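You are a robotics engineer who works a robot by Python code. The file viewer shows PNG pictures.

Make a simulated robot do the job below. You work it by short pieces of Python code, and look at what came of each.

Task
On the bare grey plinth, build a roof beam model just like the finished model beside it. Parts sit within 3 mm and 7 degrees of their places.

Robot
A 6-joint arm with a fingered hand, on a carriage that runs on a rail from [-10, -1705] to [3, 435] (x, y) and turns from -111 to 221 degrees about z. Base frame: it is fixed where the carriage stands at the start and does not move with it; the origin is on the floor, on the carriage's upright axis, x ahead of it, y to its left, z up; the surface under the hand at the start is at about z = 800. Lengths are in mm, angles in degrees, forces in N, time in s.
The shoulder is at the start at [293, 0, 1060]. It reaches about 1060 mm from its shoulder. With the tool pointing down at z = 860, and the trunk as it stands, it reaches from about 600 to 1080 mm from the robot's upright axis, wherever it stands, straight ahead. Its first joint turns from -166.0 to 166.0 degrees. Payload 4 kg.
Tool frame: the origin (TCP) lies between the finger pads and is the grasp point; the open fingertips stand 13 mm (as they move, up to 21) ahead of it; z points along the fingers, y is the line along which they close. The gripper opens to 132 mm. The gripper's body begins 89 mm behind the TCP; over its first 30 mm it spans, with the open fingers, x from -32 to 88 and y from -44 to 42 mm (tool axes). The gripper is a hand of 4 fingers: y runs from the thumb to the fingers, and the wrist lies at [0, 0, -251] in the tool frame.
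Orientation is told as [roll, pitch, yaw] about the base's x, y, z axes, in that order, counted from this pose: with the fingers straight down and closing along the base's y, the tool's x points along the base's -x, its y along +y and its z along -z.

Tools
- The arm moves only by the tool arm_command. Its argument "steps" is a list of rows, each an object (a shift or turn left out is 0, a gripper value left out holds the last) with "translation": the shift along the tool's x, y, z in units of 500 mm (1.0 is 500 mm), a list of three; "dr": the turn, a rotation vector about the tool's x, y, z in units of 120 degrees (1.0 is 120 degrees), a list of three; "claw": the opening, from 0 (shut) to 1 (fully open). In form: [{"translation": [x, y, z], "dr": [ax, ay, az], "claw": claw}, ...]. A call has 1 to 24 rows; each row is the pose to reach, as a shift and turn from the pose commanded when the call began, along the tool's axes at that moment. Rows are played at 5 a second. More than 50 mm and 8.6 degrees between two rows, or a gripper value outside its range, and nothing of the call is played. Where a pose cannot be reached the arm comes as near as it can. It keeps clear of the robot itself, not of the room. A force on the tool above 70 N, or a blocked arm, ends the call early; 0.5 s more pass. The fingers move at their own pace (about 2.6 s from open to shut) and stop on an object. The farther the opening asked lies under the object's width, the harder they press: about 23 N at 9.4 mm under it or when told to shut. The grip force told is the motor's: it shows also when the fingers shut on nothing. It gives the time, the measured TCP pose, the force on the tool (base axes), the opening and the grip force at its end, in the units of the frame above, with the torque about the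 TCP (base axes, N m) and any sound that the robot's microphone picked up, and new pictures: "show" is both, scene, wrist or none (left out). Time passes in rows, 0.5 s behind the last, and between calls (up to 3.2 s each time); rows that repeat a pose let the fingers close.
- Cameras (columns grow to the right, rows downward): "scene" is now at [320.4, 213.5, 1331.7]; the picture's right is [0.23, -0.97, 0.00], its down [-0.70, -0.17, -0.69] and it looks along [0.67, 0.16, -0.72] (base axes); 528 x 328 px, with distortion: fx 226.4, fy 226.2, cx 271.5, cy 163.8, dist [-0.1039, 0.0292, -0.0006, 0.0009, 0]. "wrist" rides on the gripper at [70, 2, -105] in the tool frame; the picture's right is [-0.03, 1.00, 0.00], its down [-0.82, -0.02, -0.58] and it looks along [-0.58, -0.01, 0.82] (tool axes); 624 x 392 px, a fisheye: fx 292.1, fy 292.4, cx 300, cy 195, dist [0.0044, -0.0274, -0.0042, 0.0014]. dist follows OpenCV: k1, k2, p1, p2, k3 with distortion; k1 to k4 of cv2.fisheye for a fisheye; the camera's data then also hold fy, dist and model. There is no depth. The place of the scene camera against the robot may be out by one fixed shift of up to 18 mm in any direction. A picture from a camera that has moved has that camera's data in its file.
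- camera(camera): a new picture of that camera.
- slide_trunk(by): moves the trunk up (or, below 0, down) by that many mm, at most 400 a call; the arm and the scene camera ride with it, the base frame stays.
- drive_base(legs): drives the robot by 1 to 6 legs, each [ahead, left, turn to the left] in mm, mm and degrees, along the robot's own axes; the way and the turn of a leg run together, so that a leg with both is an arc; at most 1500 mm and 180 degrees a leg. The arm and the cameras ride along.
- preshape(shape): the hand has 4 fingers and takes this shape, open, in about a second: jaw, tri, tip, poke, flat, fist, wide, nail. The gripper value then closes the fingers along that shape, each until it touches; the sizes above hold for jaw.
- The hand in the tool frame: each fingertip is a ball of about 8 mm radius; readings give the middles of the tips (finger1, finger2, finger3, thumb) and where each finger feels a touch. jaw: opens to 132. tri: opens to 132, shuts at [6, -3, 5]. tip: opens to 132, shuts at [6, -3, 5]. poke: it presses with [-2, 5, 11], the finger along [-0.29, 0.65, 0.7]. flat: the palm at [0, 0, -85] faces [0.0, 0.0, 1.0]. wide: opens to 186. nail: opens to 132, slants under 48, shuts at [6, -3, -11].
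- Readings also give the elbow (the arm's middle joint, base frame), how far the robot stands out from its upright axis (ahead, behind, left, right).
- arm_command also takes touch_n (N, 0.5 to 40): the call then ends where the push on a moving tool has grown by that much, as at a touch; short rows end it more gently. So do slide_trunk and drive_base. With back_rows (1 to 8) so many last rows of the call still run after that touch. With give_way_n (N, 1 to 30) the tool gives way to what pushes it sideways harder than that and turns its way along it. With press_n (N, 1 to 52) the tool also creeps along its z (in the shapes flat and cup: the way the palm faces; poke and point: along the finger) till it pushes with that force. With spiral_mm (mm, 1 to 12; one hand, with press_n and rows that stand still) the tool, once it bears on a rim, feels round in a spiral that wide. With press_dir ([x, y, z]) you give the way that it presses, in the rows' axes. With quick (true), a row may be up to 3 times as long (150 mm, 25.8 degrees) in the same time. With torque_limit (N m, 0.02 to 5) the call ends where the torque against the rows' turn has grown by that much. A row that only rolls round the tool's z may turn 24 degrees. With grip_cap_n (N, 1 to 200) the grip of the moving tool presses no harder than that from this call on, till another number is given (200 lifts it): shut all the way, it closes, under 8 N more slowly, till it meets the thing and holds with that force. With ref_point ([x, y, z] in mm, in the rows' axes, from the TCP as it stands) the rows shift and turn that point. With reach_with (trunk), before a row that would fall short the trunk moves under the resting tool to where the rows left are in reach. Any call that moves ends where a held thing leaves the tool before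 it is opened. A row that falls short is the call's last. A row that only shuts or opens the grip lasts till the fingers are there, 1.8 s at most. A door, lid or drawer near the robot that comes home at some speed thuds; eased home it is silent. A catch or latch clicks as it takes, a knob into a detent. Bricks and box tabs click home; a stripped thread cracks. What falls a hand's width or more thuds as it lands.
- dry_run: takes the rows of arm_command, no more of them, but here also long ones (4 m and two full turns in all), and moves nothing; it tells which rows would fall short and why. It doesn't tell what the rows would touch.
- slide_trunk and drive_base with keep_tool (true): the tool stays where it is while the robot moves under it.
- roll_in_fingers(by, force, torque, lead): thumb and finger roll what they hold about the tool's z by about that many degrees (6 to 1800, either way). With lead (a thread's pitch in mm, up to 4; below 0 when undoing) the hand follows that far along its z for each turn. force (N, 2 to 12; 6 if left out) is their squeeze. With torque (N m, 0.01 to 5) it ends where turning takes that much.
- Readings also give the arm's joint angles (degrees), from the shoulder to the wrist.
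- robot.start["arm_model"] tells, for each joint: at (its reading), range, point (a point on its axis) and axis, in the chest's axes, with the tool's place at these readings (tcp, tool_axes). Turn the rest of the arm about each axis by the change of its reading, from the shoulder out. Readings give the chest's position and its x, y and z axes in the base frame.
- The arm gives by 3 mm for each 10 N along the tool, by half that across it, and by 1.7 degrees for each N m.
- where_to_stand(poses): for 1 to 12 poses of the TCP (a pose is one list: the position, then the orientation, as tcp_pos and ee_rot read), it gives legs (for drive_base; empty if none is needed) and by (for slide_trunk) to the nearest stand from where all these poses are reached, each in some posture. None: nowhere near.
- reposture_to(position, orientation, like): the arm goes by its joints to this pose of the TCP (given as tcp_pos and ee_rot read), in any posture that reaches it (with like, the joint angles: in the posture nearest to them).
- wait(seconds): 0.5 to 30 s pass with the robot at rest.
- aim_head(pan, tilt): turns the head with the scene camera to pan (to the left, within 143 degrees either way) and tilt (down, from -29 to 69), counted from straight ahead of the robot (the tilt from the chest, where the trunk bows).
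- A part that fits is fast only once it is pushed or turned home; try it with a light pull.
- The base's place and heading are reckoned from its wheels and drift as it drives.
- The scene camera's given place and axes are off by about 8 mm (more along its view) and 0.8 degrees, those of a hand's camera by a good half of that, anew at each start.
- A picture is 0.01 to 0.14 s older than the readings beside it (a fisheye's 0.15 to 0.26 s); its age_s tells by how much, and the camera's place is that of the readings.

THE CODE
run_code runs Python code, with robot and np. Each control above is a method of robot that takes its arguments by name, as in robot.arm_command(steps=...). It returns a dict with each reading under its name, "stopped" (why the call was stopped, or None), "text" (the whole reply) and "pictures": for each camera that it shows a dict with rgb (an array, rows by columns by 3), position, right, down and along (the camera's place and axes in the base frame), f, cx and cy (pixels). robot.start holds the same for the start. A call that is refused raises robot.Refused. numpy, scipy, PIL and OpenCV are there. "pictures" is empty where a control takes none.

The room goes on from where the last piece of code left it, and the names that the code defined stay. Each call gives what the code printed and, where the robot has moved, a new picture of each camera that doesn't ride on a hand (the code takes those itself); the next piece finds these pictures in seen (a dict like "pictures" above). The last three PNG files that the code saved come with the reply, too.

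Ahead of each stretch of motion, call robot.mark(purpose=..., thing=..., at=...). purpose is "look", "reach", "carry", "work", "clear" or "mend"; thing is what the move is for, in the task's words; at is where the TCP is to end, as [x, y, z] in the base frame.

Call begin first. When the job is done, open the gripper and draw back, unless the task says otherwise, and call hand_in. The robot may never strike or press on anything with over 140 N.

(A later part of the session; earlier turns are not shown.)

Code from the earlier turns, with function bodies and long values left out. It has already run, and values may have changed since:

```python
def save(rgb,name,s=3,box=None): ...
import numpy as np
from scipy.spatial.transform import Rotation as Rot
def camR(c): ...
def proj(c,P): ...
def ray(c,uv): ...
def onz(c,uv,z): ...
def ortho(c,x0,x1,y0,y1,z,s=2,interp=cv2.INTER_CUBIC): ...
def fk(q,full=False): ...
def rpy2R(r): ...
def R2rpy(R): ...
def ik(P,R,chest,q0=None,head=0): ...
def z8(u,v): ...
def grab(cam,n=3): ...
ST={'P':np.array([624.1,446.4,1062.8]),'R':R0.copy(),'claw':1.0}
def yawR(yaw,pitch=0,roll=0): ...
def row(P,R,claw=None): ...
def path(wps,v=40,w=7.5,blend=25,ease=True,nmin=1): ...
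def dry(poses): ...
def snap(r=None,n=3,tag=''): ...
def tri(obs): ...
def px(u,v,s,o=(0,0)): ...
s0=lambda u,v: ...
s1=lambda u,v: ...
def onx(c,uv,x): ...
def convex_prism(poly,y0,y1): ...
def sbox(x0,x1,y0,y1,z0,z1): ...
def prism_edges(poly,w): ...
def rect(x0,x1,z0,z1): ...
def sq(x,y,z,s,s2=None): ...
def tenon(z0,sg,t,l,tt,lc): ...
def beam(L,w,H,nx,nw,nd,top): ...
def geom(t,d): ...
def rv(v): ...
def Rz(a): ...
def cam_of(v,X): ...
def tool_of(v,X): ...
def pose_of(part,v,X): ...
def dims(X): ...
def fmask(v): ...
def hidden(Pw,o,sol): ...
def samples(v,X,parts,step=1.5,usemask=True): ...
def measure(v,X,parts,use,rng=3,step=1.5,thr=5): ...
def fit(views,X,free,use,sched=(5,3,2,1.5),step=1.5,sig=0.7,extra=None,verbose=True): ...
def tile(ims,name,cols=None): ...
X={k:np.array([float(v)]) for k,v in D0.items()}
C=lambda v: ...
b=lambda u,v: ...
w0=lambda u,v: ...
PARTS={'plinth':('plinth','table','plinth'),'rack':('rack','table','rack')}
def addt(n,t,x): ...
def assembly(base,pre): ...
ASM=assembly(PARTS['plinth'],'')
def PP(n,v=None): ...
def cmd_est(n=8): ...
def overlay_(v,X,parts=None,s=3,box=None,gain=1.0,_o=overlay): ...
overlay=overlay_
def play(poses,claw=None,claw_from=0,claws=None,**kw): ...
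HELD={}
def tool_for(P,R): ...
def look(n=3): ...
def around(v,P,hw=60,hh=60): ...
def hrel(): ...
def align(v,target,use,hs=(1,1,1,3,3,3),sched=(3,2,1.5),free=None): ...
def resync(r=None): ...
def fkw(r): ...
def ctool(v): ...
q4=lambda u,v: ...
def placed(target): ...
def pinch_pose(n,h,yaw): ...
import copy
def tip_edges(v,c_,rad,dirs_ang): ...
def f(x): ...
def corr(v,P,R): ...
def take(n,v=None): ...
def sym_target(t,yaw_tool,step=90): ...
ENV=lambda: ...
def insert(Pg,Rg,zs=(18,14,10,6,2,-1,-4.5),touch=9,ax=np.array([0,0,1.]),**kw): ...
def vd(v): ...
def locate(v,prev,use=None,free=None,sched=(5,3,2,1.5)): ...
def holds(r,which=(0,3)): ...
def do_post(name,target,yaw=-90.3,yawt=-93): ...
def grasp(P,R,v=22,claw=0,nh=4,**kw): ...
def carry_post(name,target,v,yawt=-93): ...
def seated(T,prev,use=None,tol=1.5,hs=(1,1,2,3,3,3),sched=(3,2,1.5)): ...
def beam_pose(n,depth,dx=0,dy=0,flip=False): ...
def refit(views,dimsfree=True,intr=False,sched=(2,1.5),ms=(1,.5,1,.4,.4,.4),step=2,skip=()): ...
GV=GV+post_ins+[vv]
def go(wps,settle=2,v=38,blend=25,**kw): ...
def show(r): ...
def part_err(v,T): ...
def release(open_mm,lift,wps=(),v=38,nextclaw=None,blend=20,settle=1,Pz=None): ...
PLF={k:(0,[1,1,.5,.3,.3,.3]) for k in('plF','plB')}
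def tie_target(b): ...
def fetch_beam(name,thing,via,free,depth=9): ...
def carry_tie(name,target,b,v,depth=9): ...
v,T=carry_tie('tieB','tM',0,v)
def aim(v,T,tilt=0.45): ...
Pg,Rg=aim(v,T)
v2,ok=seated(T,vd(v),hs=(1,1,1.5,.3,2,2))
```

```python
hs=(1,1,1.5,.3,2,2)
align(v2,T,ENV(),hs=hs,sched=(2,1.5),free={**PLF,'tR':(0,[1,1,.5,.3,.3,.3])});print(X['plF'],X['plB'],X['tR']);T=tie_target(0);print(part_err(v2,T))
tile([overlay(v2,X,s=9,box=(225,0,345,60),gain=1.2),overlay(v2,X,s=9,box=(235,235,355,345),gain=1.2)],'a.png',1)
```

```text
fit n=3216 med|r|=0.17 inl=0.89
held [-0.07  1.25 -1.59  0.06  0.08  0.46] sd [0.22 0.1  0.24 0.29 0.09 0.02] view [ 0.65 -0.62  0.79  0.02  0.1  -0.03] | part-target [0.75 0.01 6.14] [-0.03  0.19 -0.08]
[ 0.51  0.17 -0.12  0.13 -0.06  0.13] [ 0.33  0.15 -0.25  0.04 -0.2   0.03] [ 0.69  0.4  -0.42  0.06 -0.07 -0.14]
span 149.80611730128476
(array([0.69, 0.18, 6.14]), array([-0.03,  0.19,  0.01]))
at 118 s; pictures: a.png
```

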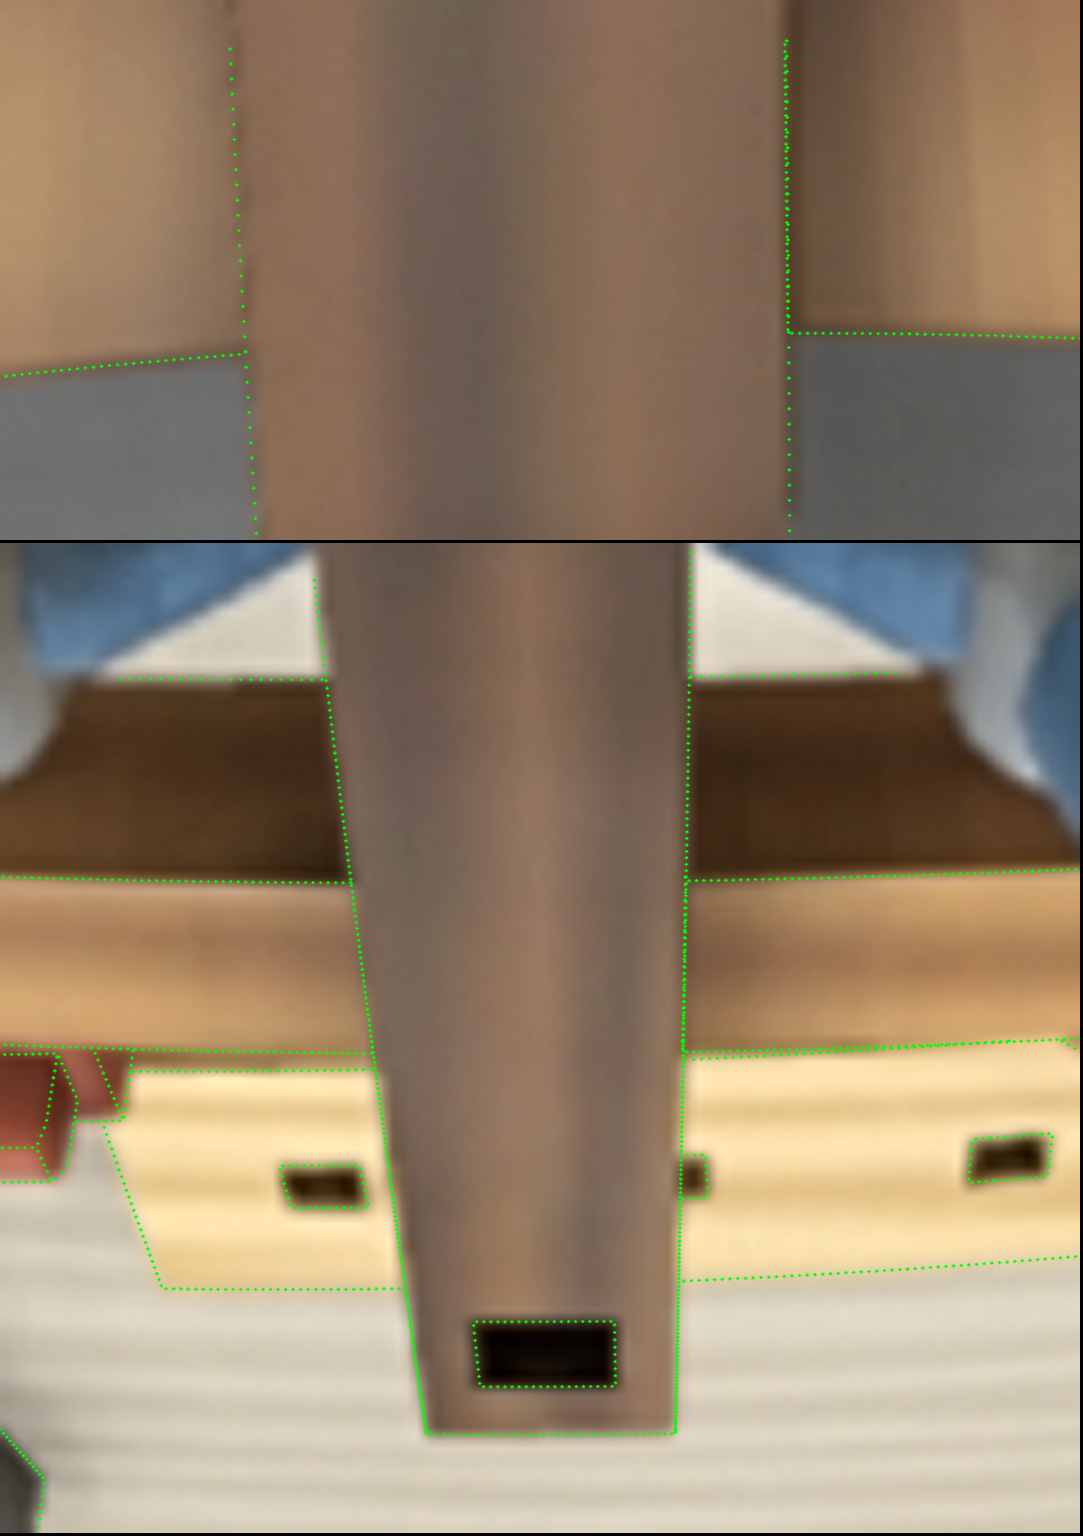

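```python
Pg=Pg+[-.9,-.1,0]
r=insert(Pg,Rg,zs=(6.3,6,3,0,-3,-5.5),touch=6)
v2,ok=seated(T,vd(v2),hs=hs);print(ok)
```

```text
stopped in row 6: the force on the tool changed by as much a t 119.8 tcp [689.1, 450.5, 918.9] [0.0, 0.2, -2.8] F [-0.2, -0.2, 0.9] T [0.01, 0.06, 0.01] open 15.8 grip 23.2
    touch: [[18.4, 11.1, 5.2], [-17.5, 11.2, 5.1], [-18.3, -9.5, 3.8], [17.0, -8.7, 3.6]]
  stop: cmd [ 0.52 -0.34 -0.61] joints [ 0.25 -0.26 -0.15] tcp [ 1.04  1.   -0.44]
fit n=3106 med|r|=0.17 inl=0.91
held [ 0.31  1.27 -2.08  0.01  0.16  0.49] sd [0.21 0.1  0.24 0.29 0.09 0.02] view [ 0.45 -0.73  0.67  0.01  0.12 -0.02] | part-target [-0.79  0.01  0.51] [ 0.01  0.28 -0.01]
True
at 120 s; pictures: scene
```

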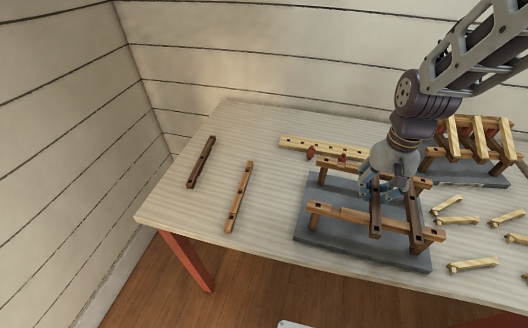

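```python
placed('tM')
v=fetch_beam('tieC','tie beam',[715,680,962],('ridge','tieC'))
v,T=carry_tie('tieC','tL',1,v);Pg,Rg=aim(v,T)
tile([overlay(v,X,s=2,gain=1.1)],'a.png')
```

```text
None t 125.3 tcp [786.0, 961.9, 849.2] [-0.2, -0.2, 6.2] F [-1.1, 0.5, 0.6] T [-0.02, 0.0, -0.01] open 37.4 grip 0.0
fit n=968 med|r|=0.16 inl=0.97
view [-0.25 -1.17  0.79 -0.14 -0.18  0.26] ('ridge', array([686.  , 793.67,   3.13])) ('tieC', array([786.3 , 961.24,   6.03]))
None t 128.2 tcp [787.4, 961.8, 815.7] [0.3, 0.4, 5.6] F [0.2, -0.3, -0.2] T [0.01, 0.02, 0.02] open 17.1 grip 22.8
    mean force: [0.04, -0.08, 0.15]
    touch: [[17.2, 10.4, 4.0], [-17.5, 9.8, 4.9], [-17.2, -10.4, 4.0], [18.2, -9.9, 3.5]]
span 149.95705210490644
None t 132.1 tcp [694.2, 534.5, 932.5] [-0.2, 0.1, -3.0] F [-0.4, 0.1, 0.0] T [0.0, 0.0, 0.01] open 17.1 grip 22.9
    mean force: [0.33, 0.08, -0.6]
    touch: [[18.4, 10.5, 3.5], [-17.9, 9.6, 4.4], [-17.8, -9.8, 3.8], [18.6, -10.5, 3.7]]
fit n=3337 med|r|=0.17 inl=0.90
held [-0.02  0.86 -0.63 -0.02 -0.57  0.35] sd [0.22 0.1  0.25 0.29 0.09 0.02] view [-0.68 -0.64 -0.45 -0.05  0.08  0.21] | part-target [-0.65 -0.09 13.18] [-0.06 -0.48 -0.14]
fit n=3338 med|r|=0.15 inl=0.91
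held [-0.07  0.85 -0.53 -0.05 -0.6   0.34] sd [0.24 0.1  0.28 0.29 0.11 0.02] view [-0.46 -0.56 -0.47 -0.06  0.11  0.18] | part-target [-0.4  -0.03 13.06] [-0.04 -0.49 -0.16]
plates [ 0.64  0.21 -0.04  0.22  0.02  0.09] [ 0.26 -0.16 -0.06  0.13  0.05  0.12]
span 149.55507930403334
err [-0.38  0.11 13.28] [-0.04 -0.49 -0.02]
at 132 s; pictures: scene, a.png
```

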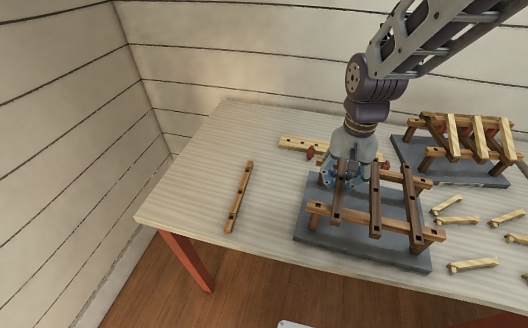

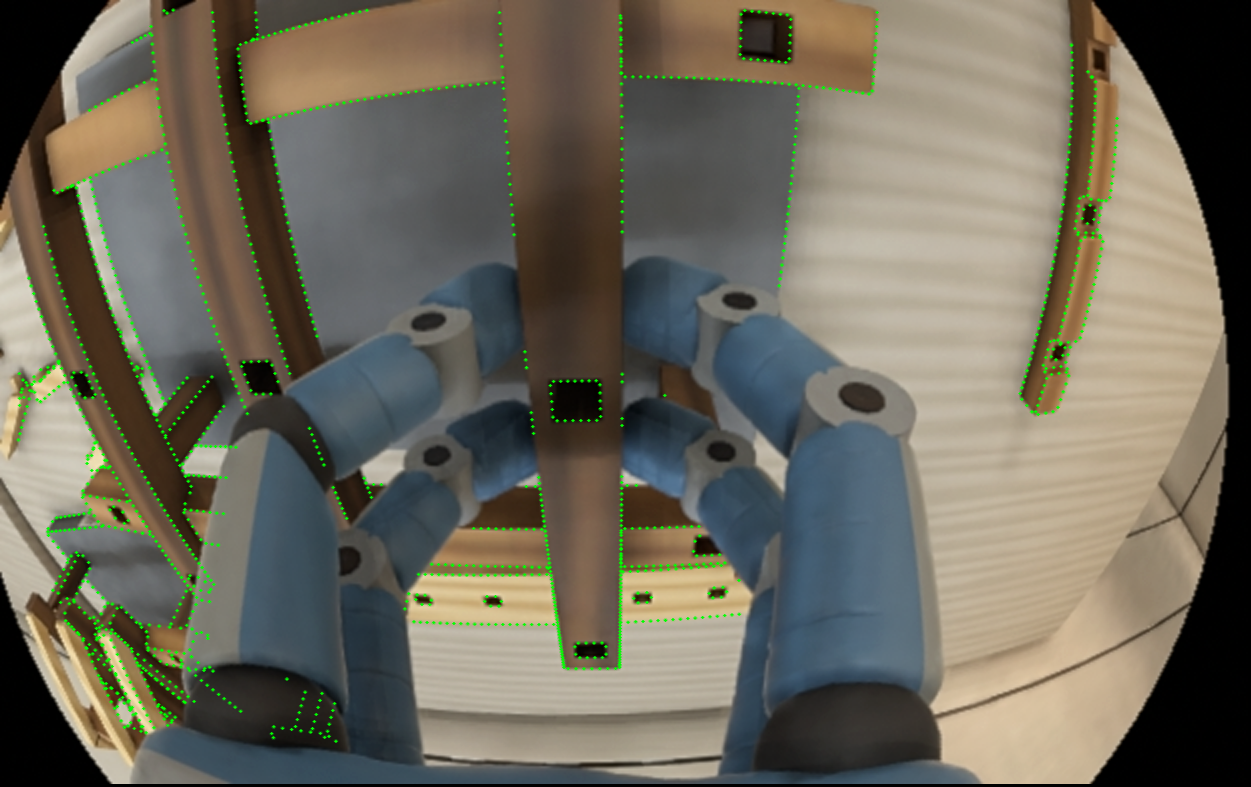

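```python
Pg,Rg=aim(v,T,tilt=.6);Pg=Pg+[-.7,0,0]
r=insert(Pg,Rg,zs=(11,8,5,2,-1,-4,-6),touch=6)
v2,ok=seated(T,vd(v),hs=hs);print(ok)
```

```text
err [-0.38  0.11 13.28] [-0.04 -0.49 -0.02]
stopped in row 6: the force on the tool changed by as much a t 133.8 tcp [692.7, 534.7, 922.5] [-0.1, -0.3, -3.0] F [-0.7, -0.2, 1.7] T [0.0, -0.11, -0.03] open 17.6 grip 23.4
    touch: [[18.7, 10.7, 4.2], [-18.6, 9.9, 4.1], [-17.7, -10.4, 4.1], [18.1, -10.3, 3.7]]
  stop: cmd [ 0.74 -0.07  2.02] joints [1.23 0.22 2.92] tcp [-0.51  0.04  1.81]
fit n=3218 med|r|=0.15 inl=0.91
held [ 0.12  0.79 -1.1  -0.09 -1.83  0.38] sd [0.23 0.1  0.26 0.29 0.1  0.02] view [ 0.55 -0.2   0.99 -0.07 -0.19  0.16] | part-target [0.2  0.31 4.05] [-0.09 -2.02 -0.06]
False
at 134 s; pictures: scene
```

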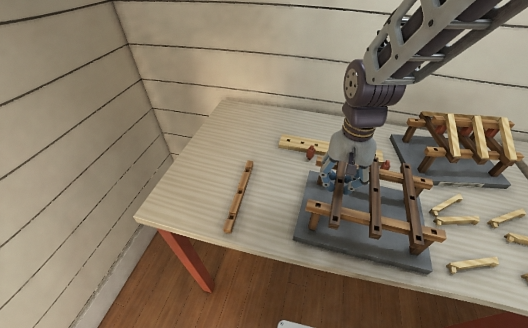

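```python
align(v2,T,ENV(),hs=hs,sched=(2,1.5),free={**PLF,'tR':(0,[1,1,.5,.3,.3,.3]),'tM':(0,[1,1,.5,.3,.3,.3])});print(X['plF'],X['plB'],X['tR'],X['tM'])
Ph,Rh=pose_of(HELD['part'],v2,X)
for k,s_ in(('plF',-1),('plB',1)):
    P,R=PP(k);print(k,Ph+Rh@np.array([s_*75,0,0])-(P+R@np.array([85.1,0,0])))
tile([overlay(v2,X,s=10,box=(235,235,385,345),gain=1.2)],'a.png',1)
```

```text
fit n=3220 med|r|=0.14 inl=0.90
held [ 0.16  0.8  -1.14 -0.12 -1.82  0.37] sd [0.23 0.1  0.26 0.29 0.1  0.02] view [ 0.72 -0.26  0.98 -0.07 -0.14  0.15] | part-target [0.31 0.26 4.08] [-0.05 -1.97 -0.06]
[ 0.78  0.14 -0.08  0.32  0.05  0.04] [ 0.44 -0.17 -0.17  0.04 -0.22  0.08] [ 0.71  0.48 -0.33 -0.16 -0.04 -0.03] [ 0.47  0.11  0.   -0.02  0.04 -0.01]
plF [-0.05  0.48  9.4 ]
plB [ 0.25  0.23 15.06]
at 134 s; pictures: a.png
```

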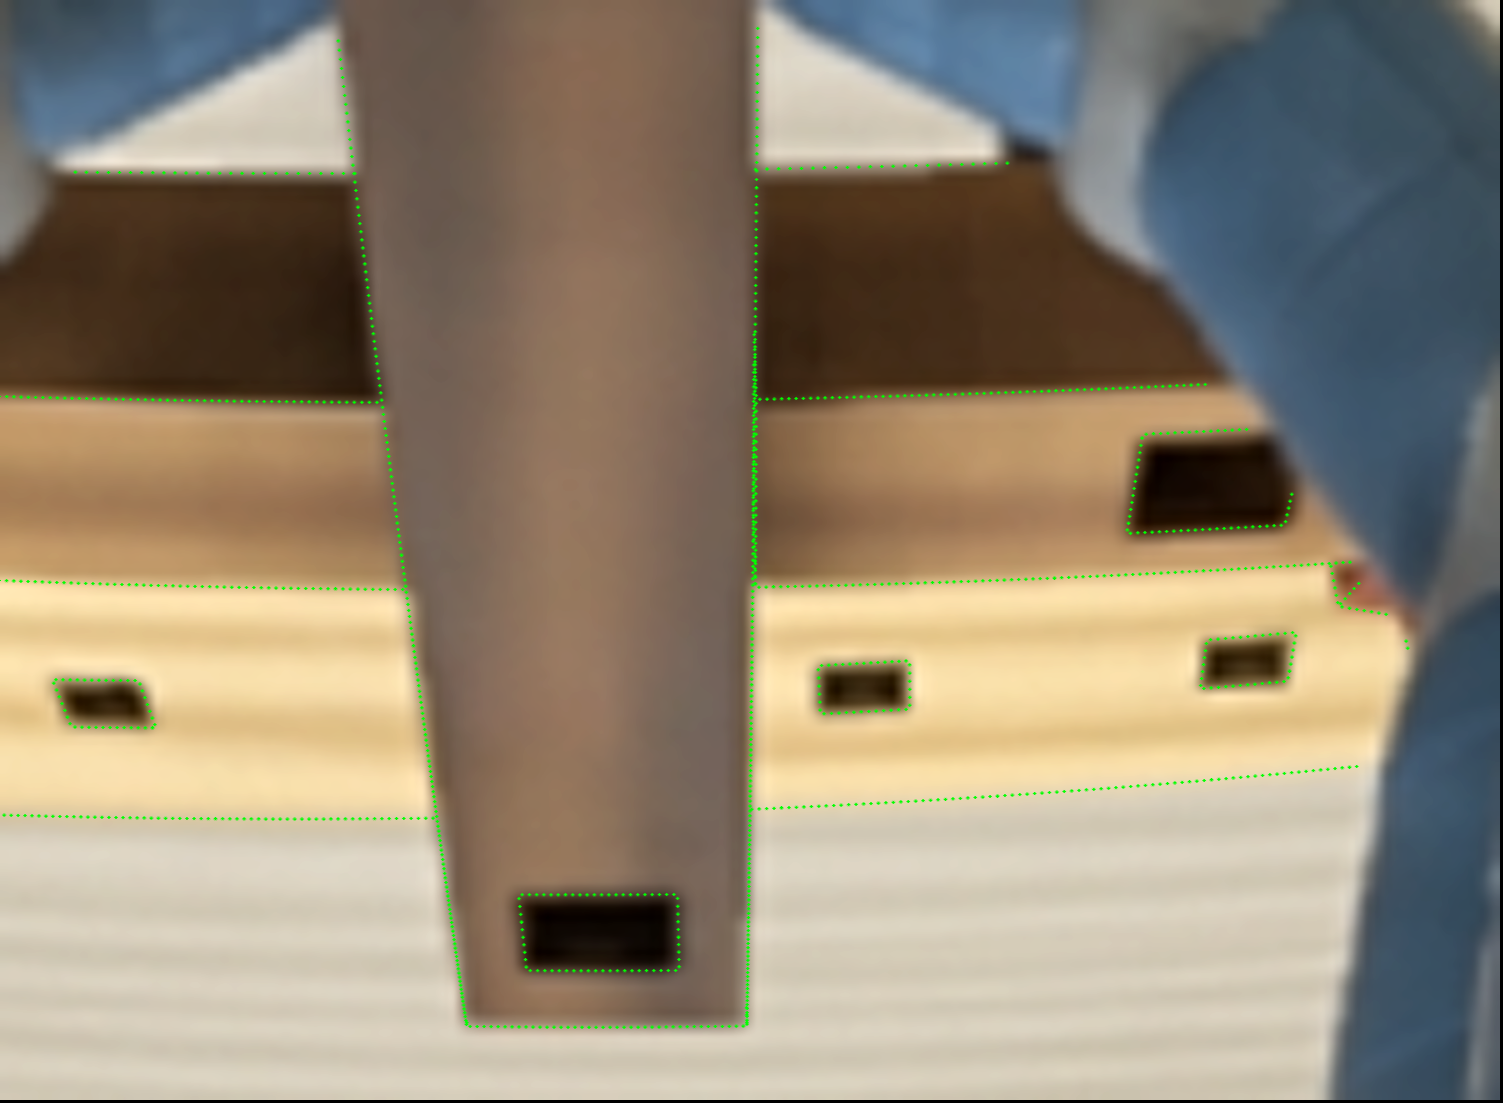

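```python
Pg=Pg+[-.6,-.6,0];Rg2=rv([0,1.5,0])@Rg
ps=[(Pg+[0,0,3.0],Rg),(Pg+[0,0,3.0],rv([0,.5,0])@Rg),(Pg+[0,0,2],rv([0,1.,0])@Rg),(Pg+[0,0,0],Rg2),(Pg+[0,0,-3],Rg2),(Pg+[0,0,-6],Rg2)]
r=play(ps,touch_n=7);show(r)
if r['stopped']:
    Pe=resync(r)[0];print(Pe-Pg);ST['P']=np.r_[Pg[:2],Pe[2]]
v2,ok=seated(T,vd(v2),hs=hs);print(ok)
```

```text
stopped in row 6: the force on the tool changed by as much a t 135.5 tcp [692.7, 533.7, 921.8] [-0.2, 0.8, -3.0] F [-0.8, 0.7, 2.8] T [-0.02, -0.22, -0.02] open 17.6 grip 22.9
    touch: [[18.4, 10.9, 3.3], [-18.2, 11.2, 3.7], [-18.8, -9.5, 3.7], [18.0, -8.8, 3.9]]
[0.49 0.11 1.67]
fit n=3166 med|r|=0.17 inl=0.90
held [ 0.03  1.18 -1.45 -0.08 -2.43  0.51] sd [0.24 0.1  0.27 0.29 0.11 0.02] view [ 0.99 -0.44  1.15 -0.13 -0.58  0.08] | part-target [-0.12 -0.16  4.21] [-0.18 -1.51 -0.27]
False
at 135 s; pictures: scene
```

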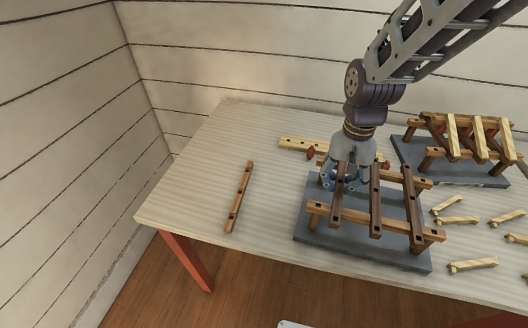

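```python
X0=copy.deepcopy(X)
vs_=[w_ for w_ in GV if any(k in w_['parts'] for k in('tieA','tieB','tieC')) and w_['P'][2]<900 and w_['P'][1]>650 and w_['P'][0]<800];print([w_['tag'] for w_ in vs_])
Y=copy.deepcopy(X);SD=fit(vs_,Y,{k:(None,1.) for k in('tnd','tnw','tH','tw','plnd','plnw','plw','plH','gnw','gnd','gw','gH')},{'tieA','tieB','tieC','plateA','plateB','ridge'},sched=(2,1.5),step=1)
print({k:(round(Y[k][0],2),round(SD[k][0],2)) for k in SD})
w_=[k for k in vs_ if 'plateB' in k['parts'] and k['P'][1]>800][0]
tile([overlay(w_,Y,s=10,box=(440,50,520,200),gain=2),overlay(w_,Y,s=10,box=(250,130,330,280),gain=1.)],'a.png')
Y=copy.deepcopy(X);align(v2,T,ENV(),hs=hs,sched=(2,1.5),free={**PLF,'tR':(0,[1,1,.5,.3,.3,.3]),'tM':(0,[1,1,.5,.3,.3,.3])});print(X['plF'],X['plB'],X['tR'],X['tM'])
Ph,Rh=pose_of(HELD['part'],v2,X)
for k,s_ in(('plF',-1),('plB',1)):
    P,R=PP(k);print(k,Ph+Rh@np.array([s_*75,0,0])-(P+R@np.array([85.1,0,0])))
```

```text
['w26', 'w30', 'w34', 'w38', 'w42']
fit n=12292 med|r|=0.29 inl=0.77
{'tnd': (np.float64(5.28), np.float64(0.13)), 'tnw': (np.float64(21.43), np.float64(0.31)), 'tH': (np.float64(18.95), np.float64(0.02)), 'tw': (np.float64(19.75), np.float64(0.02)), 'plnd': (np.float64(6.13), np.float64(0.08)), 'plnw': (np.float64(21.4), np.float64(0.05)), 'plw': (np.float64(19.8), np.float64(0.03)), 'plH': (np.float64(19.37), np.float64(0.04)), 'gnw': (np.float64(20.96), np.float64(0.06)), 'gnd': (np.float64(6.04), np.float64(0.06)), 'gw': (np.float64(19.96), np.float64(0.03)), 'gH': (np.float64(18.8), np.float64(0.03))}
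fit n=3159 med|r|=0.16 inl=0.91
held [ 0.04  1.17 -1.44 -0.05 -2.44  0.51] sd [0.24 0.1  0.27 0.29 0.11 0.02] view [ 0.83 -0.69  1.27 -0.1  -0.6   0.12] | part-target [-0.28 -0.41  4.32] [-0.19 -1.53 -0.23]
[ 0.63 -0.22 -0.13  0.45  0.03  0.06] [ 0.51 -0.16 -0.09  0.02 -0.06  0.07] [ 0.76  0.23 -0.28 -0.17  0.02  0.02] [ 0.2  -0.07  0.11 -0.02  0.1   0.03]
plF [-0.45  0.37 10.05]
plB [-0.43 -0.67 14.68]
at 135 s; pictures: a.png
```

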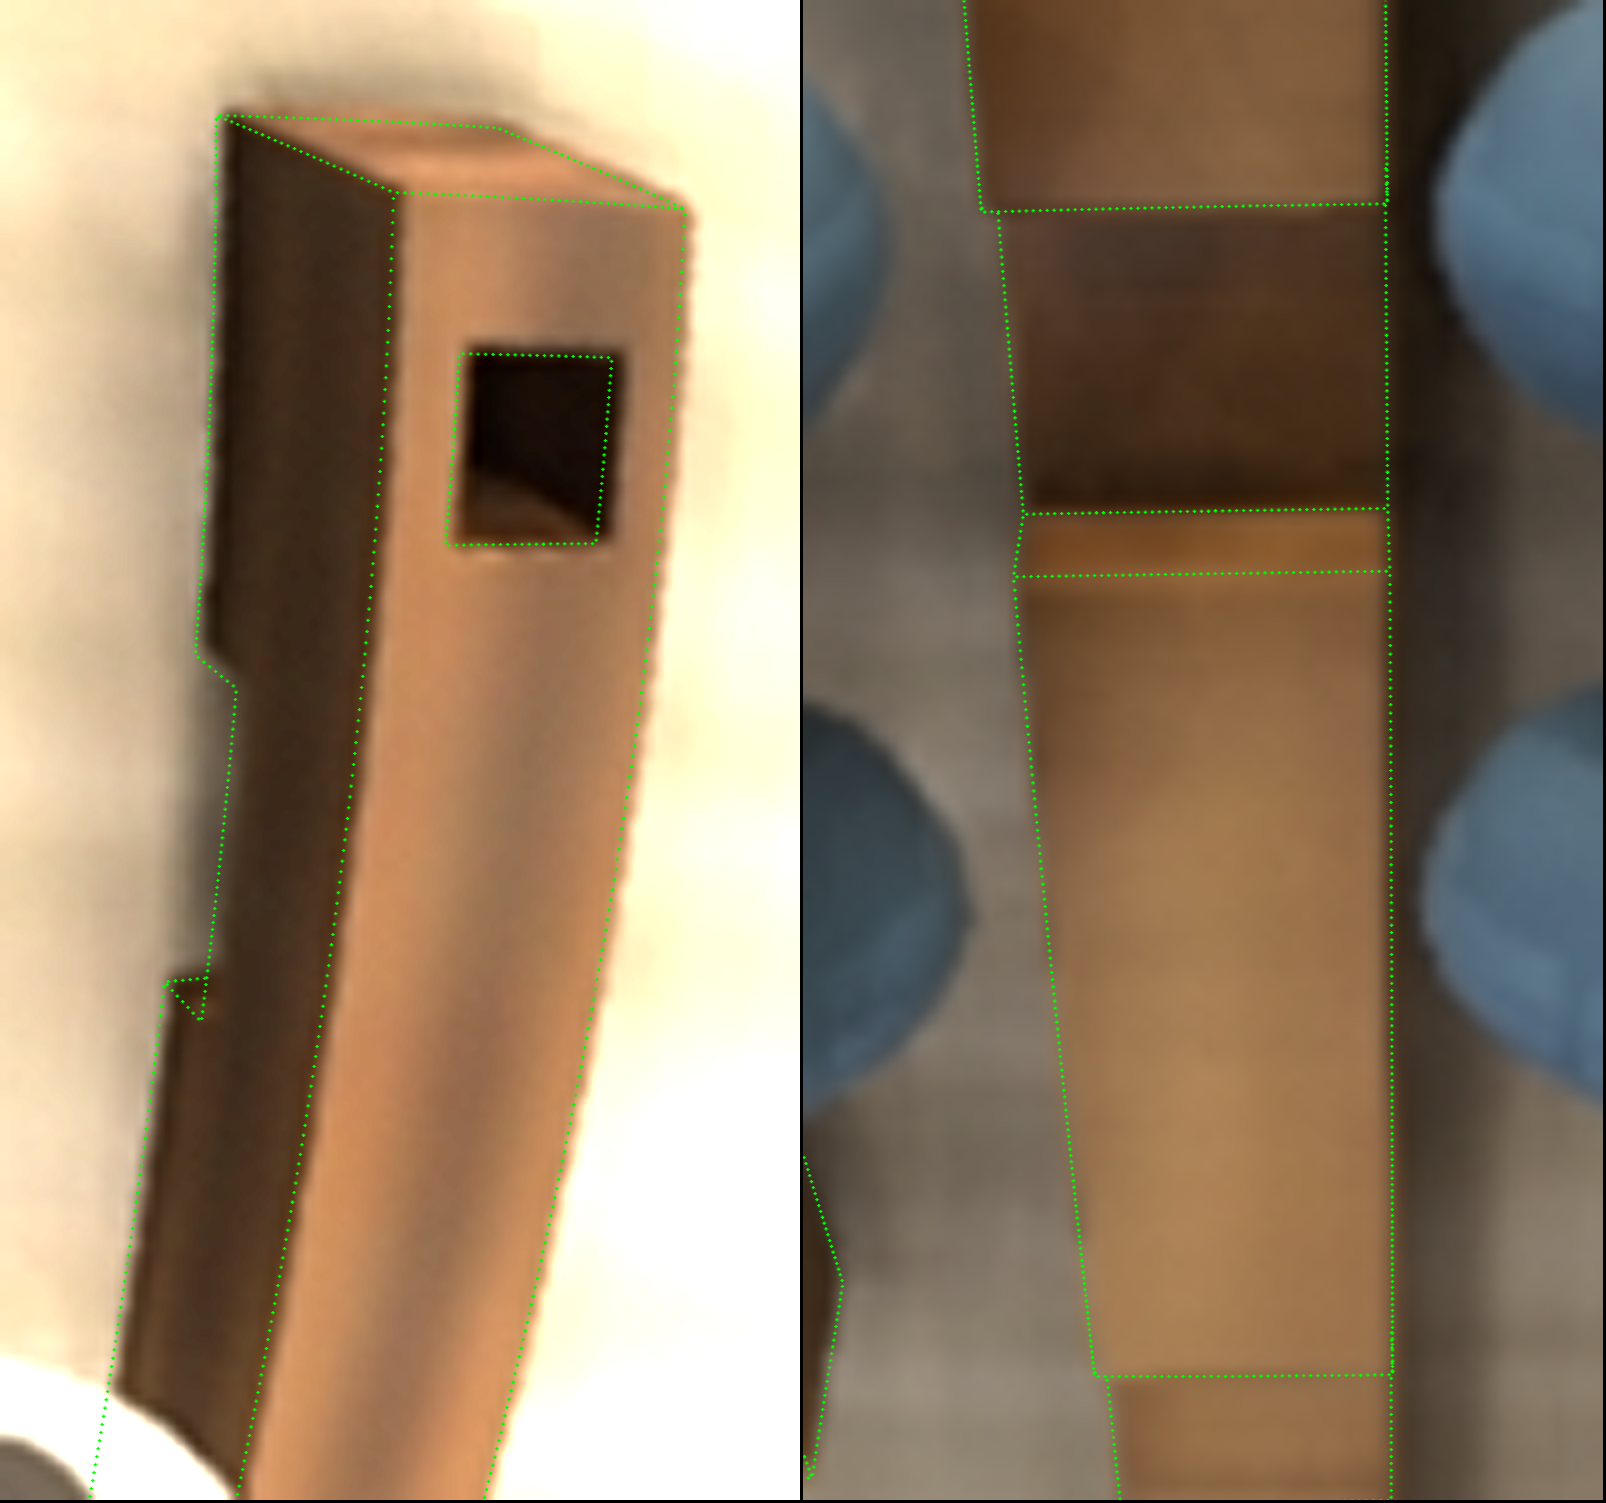

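```python
X['tnd'][0]=4.9
Pg=Pg+[0,.25,0];Rg2=Rz(.35)@Rg2
r=insert(Pg,Rg2,zs=(4,4,2,0,-3,-6),touch=7)
v2,ok=seated(T,vd(v2)*[1,1,1,0,0,0],hs=hs);print(ok)
Ph,Rh=pose_of(HELD['part'],v2,X)
for k,s_ in(('plF',-1),('plB',1)):
    P,R=PP(k);print(k,Ph+Rh@np.array([s_*75,0,0])-(P+R@np.array([85.1,0,0])))
```

```text
stopped in row 6: the force on the tool changed by as much a t 137.4 tcp [693.9, 534.4, 919.2] [-0.2, 1.4, -2.7] F [0.2, -0.3, 1.5] T [0.02, -0.11, -0.05] open 17.6 grip 23.6
    touch: [[18.9, 9.2, 4.5], [-18.1, 10.6, 4.0], [-18.1, -10.0, 3.6], [17.7, -10.4, 3.8]]
  stop: cmd [ 0.35 -0.07 -1.9 ] joints [ 0.46 -0.48 -1.27] tcp [ 1.29  0.09 -1.49]
fit n=3177 med|r|=0.16 inl=0.91
held [ 0.14  0.89 -1.32 -0.06 -1.2   0.49] sd [0.24 0.1  0.28 0.29 0.11 0.03] view [ 1.06 -0.6   1.28  0.02 -0.    0.03] | part-target [-0.32 -0.32  0.65] [0.01 0.29 0.04]
True
plF [-0.54  0.11  8.77]
plB [-0.42 -0.22  8.61]
at 137 s; pictures: scene
```

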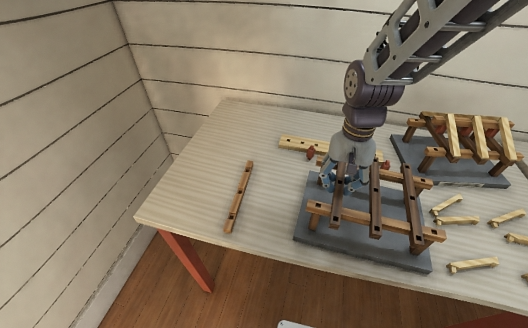

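```python
placed('tL')
def yaw_near(a,want,step=90): return a+step*np.round((want-a)/step)
KH=25
def fetch_king(name,want,lift=45):
    Pg_,Rg_=pinch_pose(name,KH,yaw_near(X[name][2],want));z=max(ST['P'][2]+lift,965)
    robot.mark(purpose='reach',thing='king post',at=Pg_.tolist())
    r=release(36,[0,0,z-ST['P'][2]],[(np.r_[Pg_[:2],z],Rg_),(Pg_+[0,0,40],Rg_)],settle=2)
    v=look();locate(v,np.zeros(6),free={name:(None,[1.5,1.5,3])});GV.append(v);v['vs']=[.7,.7,.7,.15,.15,.2]
    return v,corr(v,*pinch_pose(name,KH,yaw_near(X[name][2],want)))
v,G=fetch_king('kingC',-23)
tile([overlay(v,X,s=2,gain=1.1),overlay(v,X,s=7,box=around(v,PP('kingC')[0]+[0,0,25],40,50),gain=1.1)],'a.png')
```

```text
None t 141.7 tcp [901.7, 607.6, 883.8] [0.0, 0.0, -24.1] F [-0.5, -1.0, -0.2] T [-0.02, -0.04, 0.01] open 36.8 grip 0.0
    mean force: [0.03, 0.19, -0.45]
Traceback (most recent call last):
  File "code57", line 11, in <module>
    v,G=fetch_king('kingC',-23)
        ~~~~~~~~~~^^^^^^^^^^^^^
  File "code57", line 9, in fetch_king
    v=look();locate(v,np.zeros(6),free={name:(None,[1.5,1.5,3])});GV.append(v);v['vs']=[.7,.7,.7,.15,.15,.2]
             ~~~~~~^^^^^^^^^^^^^^^^^^^^^^^^^^^^^^^^^^^^^^^^^^^^^^
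  File "code27", line 5, in locate
    SD=fit([v],X,{'v'+v['tag']:(0,[2,2,1.5,.2,.2,.6]),**(free or {})},use or ENV(),sched=sched);print('view',vd(v),*[(k,X[k]) for k in (free or {})]);return SD
ValueError: Expected `rot_vec` to have shape (3,) or (N, 3), got (0,)
at 142 s; pictures: scene
```

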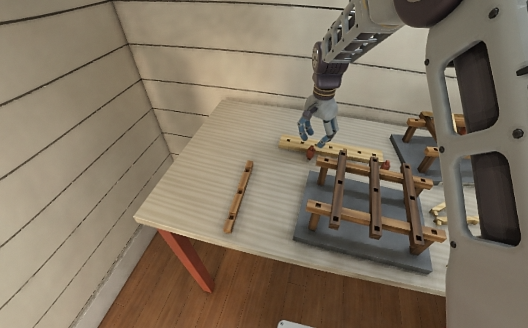

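```python
X['tLv']=np.zeros(6);ASM['tL']=ASM['tL'][:2]+('tLv',)+ASM['tL'][3:];PARTS['tL']=ASM['tL']
name='kingC';v=look();locate(v,np.zeros(6),free={name:(None,[1.5,1.5,3])});GV.append(v);v['vs']=[.7,.7,.7,.15,.15,.2]
G=corr(v,*pinch_pose(name,KH,yaw_near(X[name][2],-23)))
tile([overlay(v,X,s=2,gain=1.1),overlay(v,X,s=7,box=around(v,PP('kingC')[0]+[0,0,25],40,50),gain=1.1)],'a.png')
```

```text
fit n=1550 med|r|=0.12 inl=0.92
view [0.2  0.82 0.92 0.04 0.04 0.06] ('kingC', array([885.18, 613.97, -24.19]))
at 142 s; pictures: a.png
```

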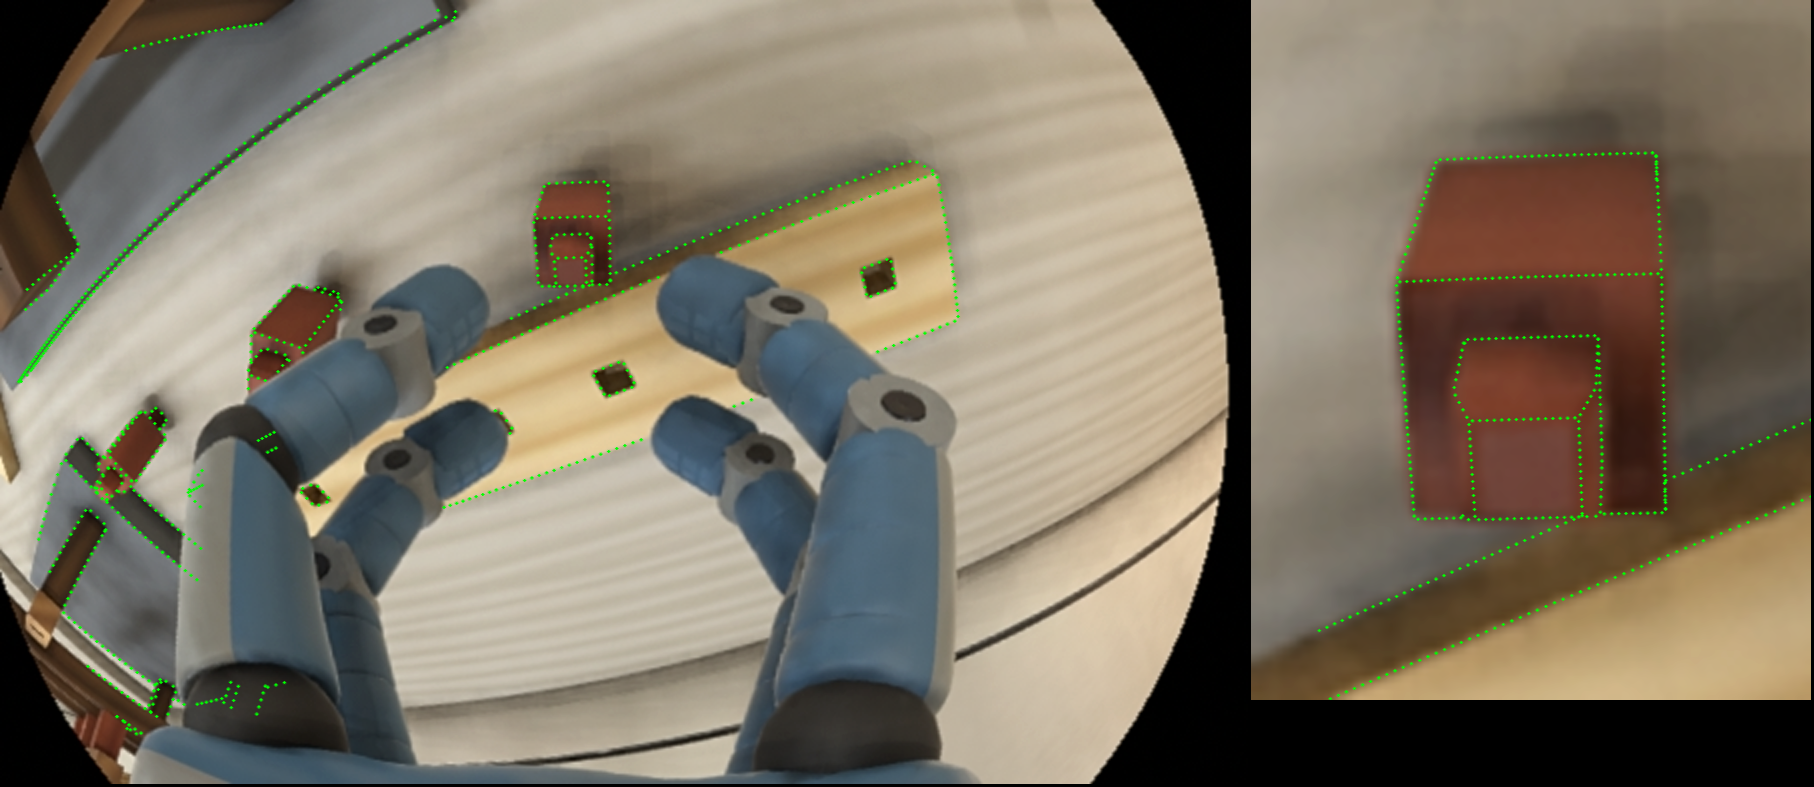

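```python
TV={'L':'tLv','M':'tM','R':'tR'}
def asm_free(sg=(1,1,.5,.3,.3,.3)):
    return {PARTS[k][2]:(0,list(sg)) for k in('plF','plB','tR','tM','tL','g') if k in PARTS}
def king_target(b):
    P,R=PP('t'+b);return P+R@np.array([0,0,X['tH'][0]]),Rz(np.degrees(np.arctan2(R[1,0],R[0,0])))
def sym_of(T,yaw_tool,step=90):
    best=None
    for a in range(0,360,step):
        Pg,Rg=tool_for(T[0],T[1]@Rz(a));e=Rot.from_matrix(Rg@yawR(yaw_tool).T).magnitude()
        if best is None or e<best[0]:best=(e,(T[0],T[1]@Rz(a)))
    return best[1]
def carry_king(name,b,v,want,yawt):
    vd(v)[:]*=.5
    r=grasp(*corr(v,*pinch_pose(name,KH,yaw_near(X[name][2],want))),v=18);assert holds(r)
    take(name,v);vd(v)[:]*=2;X[HELD['k']][2]-=1
    T=sym_of(king_target(b),yawt);Pg,Rg=tool_for(*T)
    robot.mark(purpose='carry',thing='king post',at=Pg.tolist())
    P0=ST['P'].copy();zc=Pg[2]+42
    r=go([(np.r_[P0[:2],zc],ST['R']),(np.r_[Pg[:2],zc],Rg),(Pg+[0,0,17],Rg)],blend=16,v=35)
    hs=(1,1,1.5,3,3,3)
    v=look();align(v,T,ENV(),hs=hs,sched=(5,3));align(v,T,ENV(),hs=hs,sched=(2,1.5),free=asm_free());GV.append(v);v['vs']=[1,1,1,.2,.2,.3]
    T=sym_of(king_target(b),yawt);tile([overlay(v,X,s=2,gain=1.1),overlay(v,X,s=6,box=around(v,T[0]+[0,0,30],45,65),gain=1.5)],'a.png');return v,T
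v,T=carry_king('kingC','L',v,-23,-3);Pg,Rg=aim(v,T,tilt=1)
```

```text
None t 144.9 tcp [901.3, 605.6, 841.3] [0.0, 0.0, -24.1] F [0.8, -0.2, -0.2] T [0.03, 0.01, 0.04] open 13.0 grip 11.4
    mean force: [-0.16, 0.0, -0.2]
    touch: [[18.3, 9.7, 5.5], -, -, [18.2, -10.6, 4.6]]
None t 148.2 tcp [712.0, 534.1, 971.9] [-0.3, 0.2, -2.9] F [-0.6, -0.6, -0.3] T [-0.01, 0.01, 0.02] open 12.0 grip 23.0
    mean force: [0.22, 0.36, -0.02]
    touch: [[17.9, 10.0, 3.8], -, -, [18.5, -10.7, 4.6]]
fit n=3327 med|r|=0.19 inl=0.87
held [ 0.24  0.38 -2.25  0.32 -0.81  0.17] sd [0.15 0.15 0.39 0.2  0.19 0.44] view [ 0.64  0.27  0.85 -0.28  0.25  0.11] | part-target [ 0.3   0.49 19.18] [-0.64 -0.54 -0.05]
fit n=3280 med|r|=0.14 inl=0.91
held [ 0.31  0.46 -2.51  0.25 -0.91  0.2 ] sd [0.16 0.16 0.43 0.22 0.22 0.5 ] view [ 0.31 -0.06  0.77 -0.22  0.16  0.13] | part-target [-0.05  0.27 19.32] [-0.52 -0.73 -0.07]
err [ 0.45  0.77 19.32] [-0.52 -0.73  0.06]
at 148 s; pictures: scene, a.png
```

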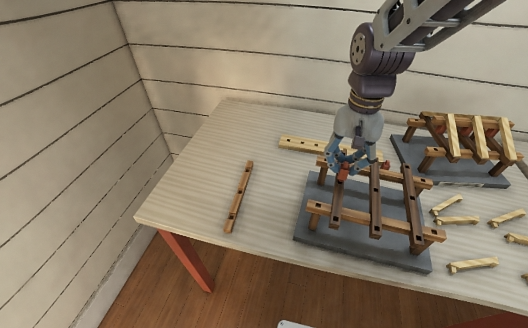

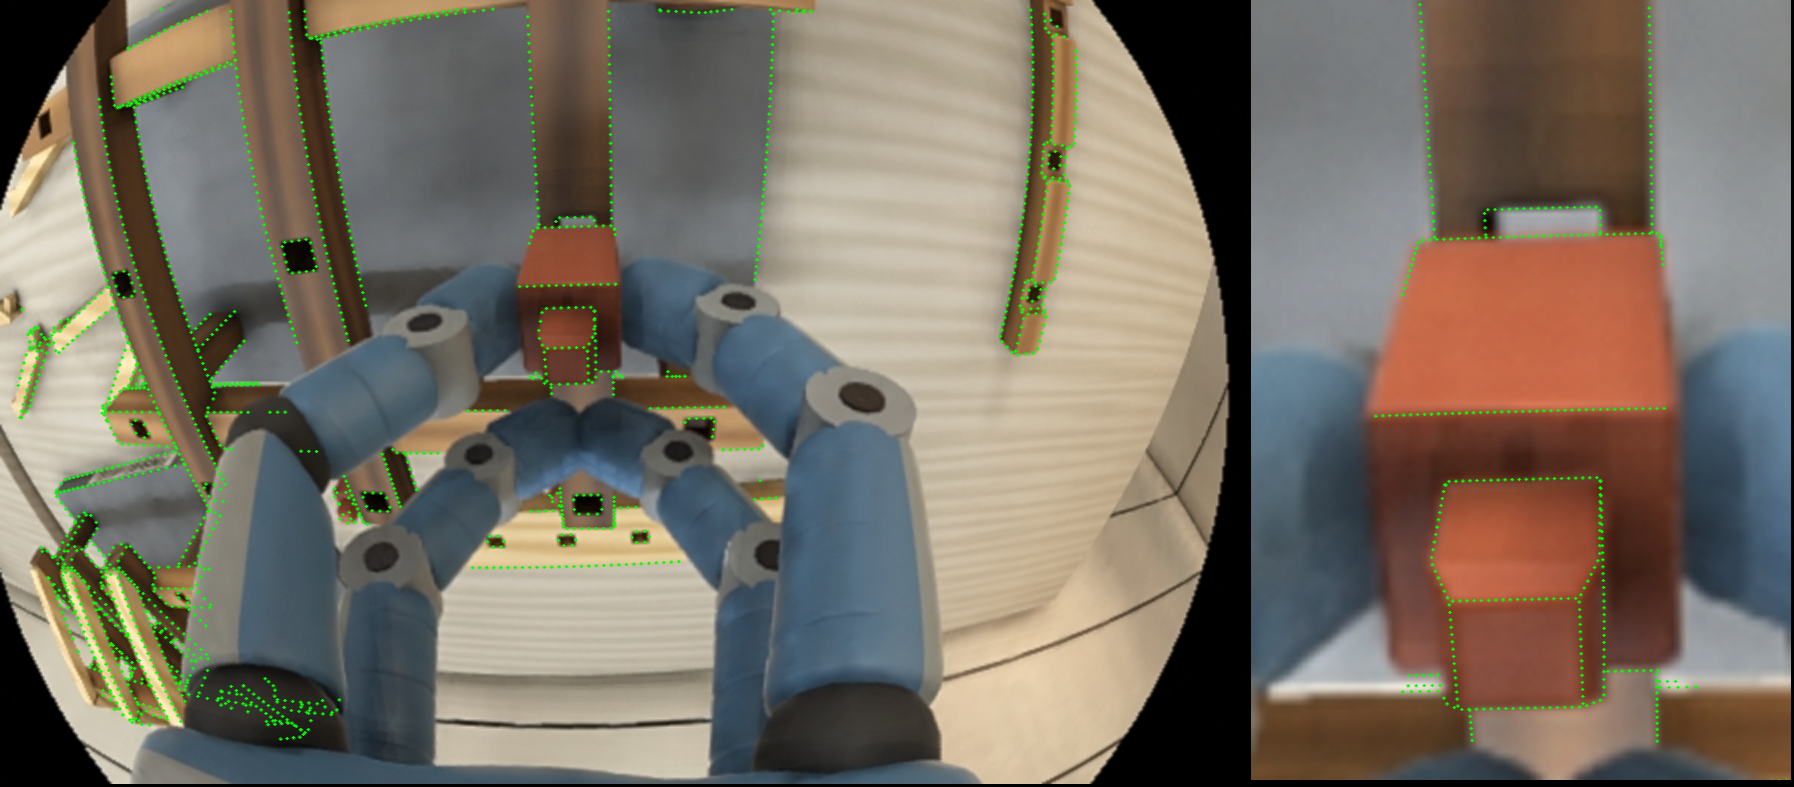

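```python
KZ=(15,12,9,6,3,0,-3,-6);hk=(1,1,1.5,3,3,3)
r=insert(Pg+[-.2,.2,0],Rg,zs=KZ,touch=7)
v2,ok=seated(T,vd(v),hs=hk);assert ok
placed('kL')
v,G=fetch_king('kingB',-48,lift=52)
tile([overlay(v,X,s=2,gain=1.1),overlay(v,X,s=7,box=around(v,PP('kingB')[0]+[0,0,25],40,50),gain=1.1)],'a.png')
```

```text
stopped in row 8: the force on the tool changed by as much a t 150.4 tcp [709.9, 533.0, 952.4] [-0.3, 0.3, -3.1] F [0.6, 0.6, 2.7] T [0.04, 0.04, -0.01] open 12.3 grip 23.2
    touch: [[17.2, 9.8, 3.8], -, -, [17.5, -10.0, 4.1]]
  stop: cmd [ 0.57 -0.59 -0.01] joints [ 0.21 -0.7   0.58] tcp [-0.65 -0.36  0.88]
fit n=2994 med|r|=0.15 inl=0.91
held [ 0.64  1.33 -3.62 -0.92 -0.82 -0.73] sd [0.16 0.13 0.44 0.2  0.19 0.44] view [ 0.34 -0.89  1.11 -0.17  0.3   0.13] | part-target [-0.52  0.27  1.48] [ 0.7  -0.57  0.93]
None t 154.8 tcp [885.3, 498.0, 881.9] [-0.1, 0.2, -46.3] F [-0.1, 0.0, 0.6] T [0.01, -0.03, -0.01] open 37.2 grip 0.0
    mean force: [-0.22, 0.03, -0.36]
fit n=2646 med|r|=0.18 inl=0.93
view [-0.1  -0.71 -0.    0.21  0.17  0.2 ] ('kingB', array([873.63, 511.49,  44.16]))
at 155 s; pictures: scene, a.png
```

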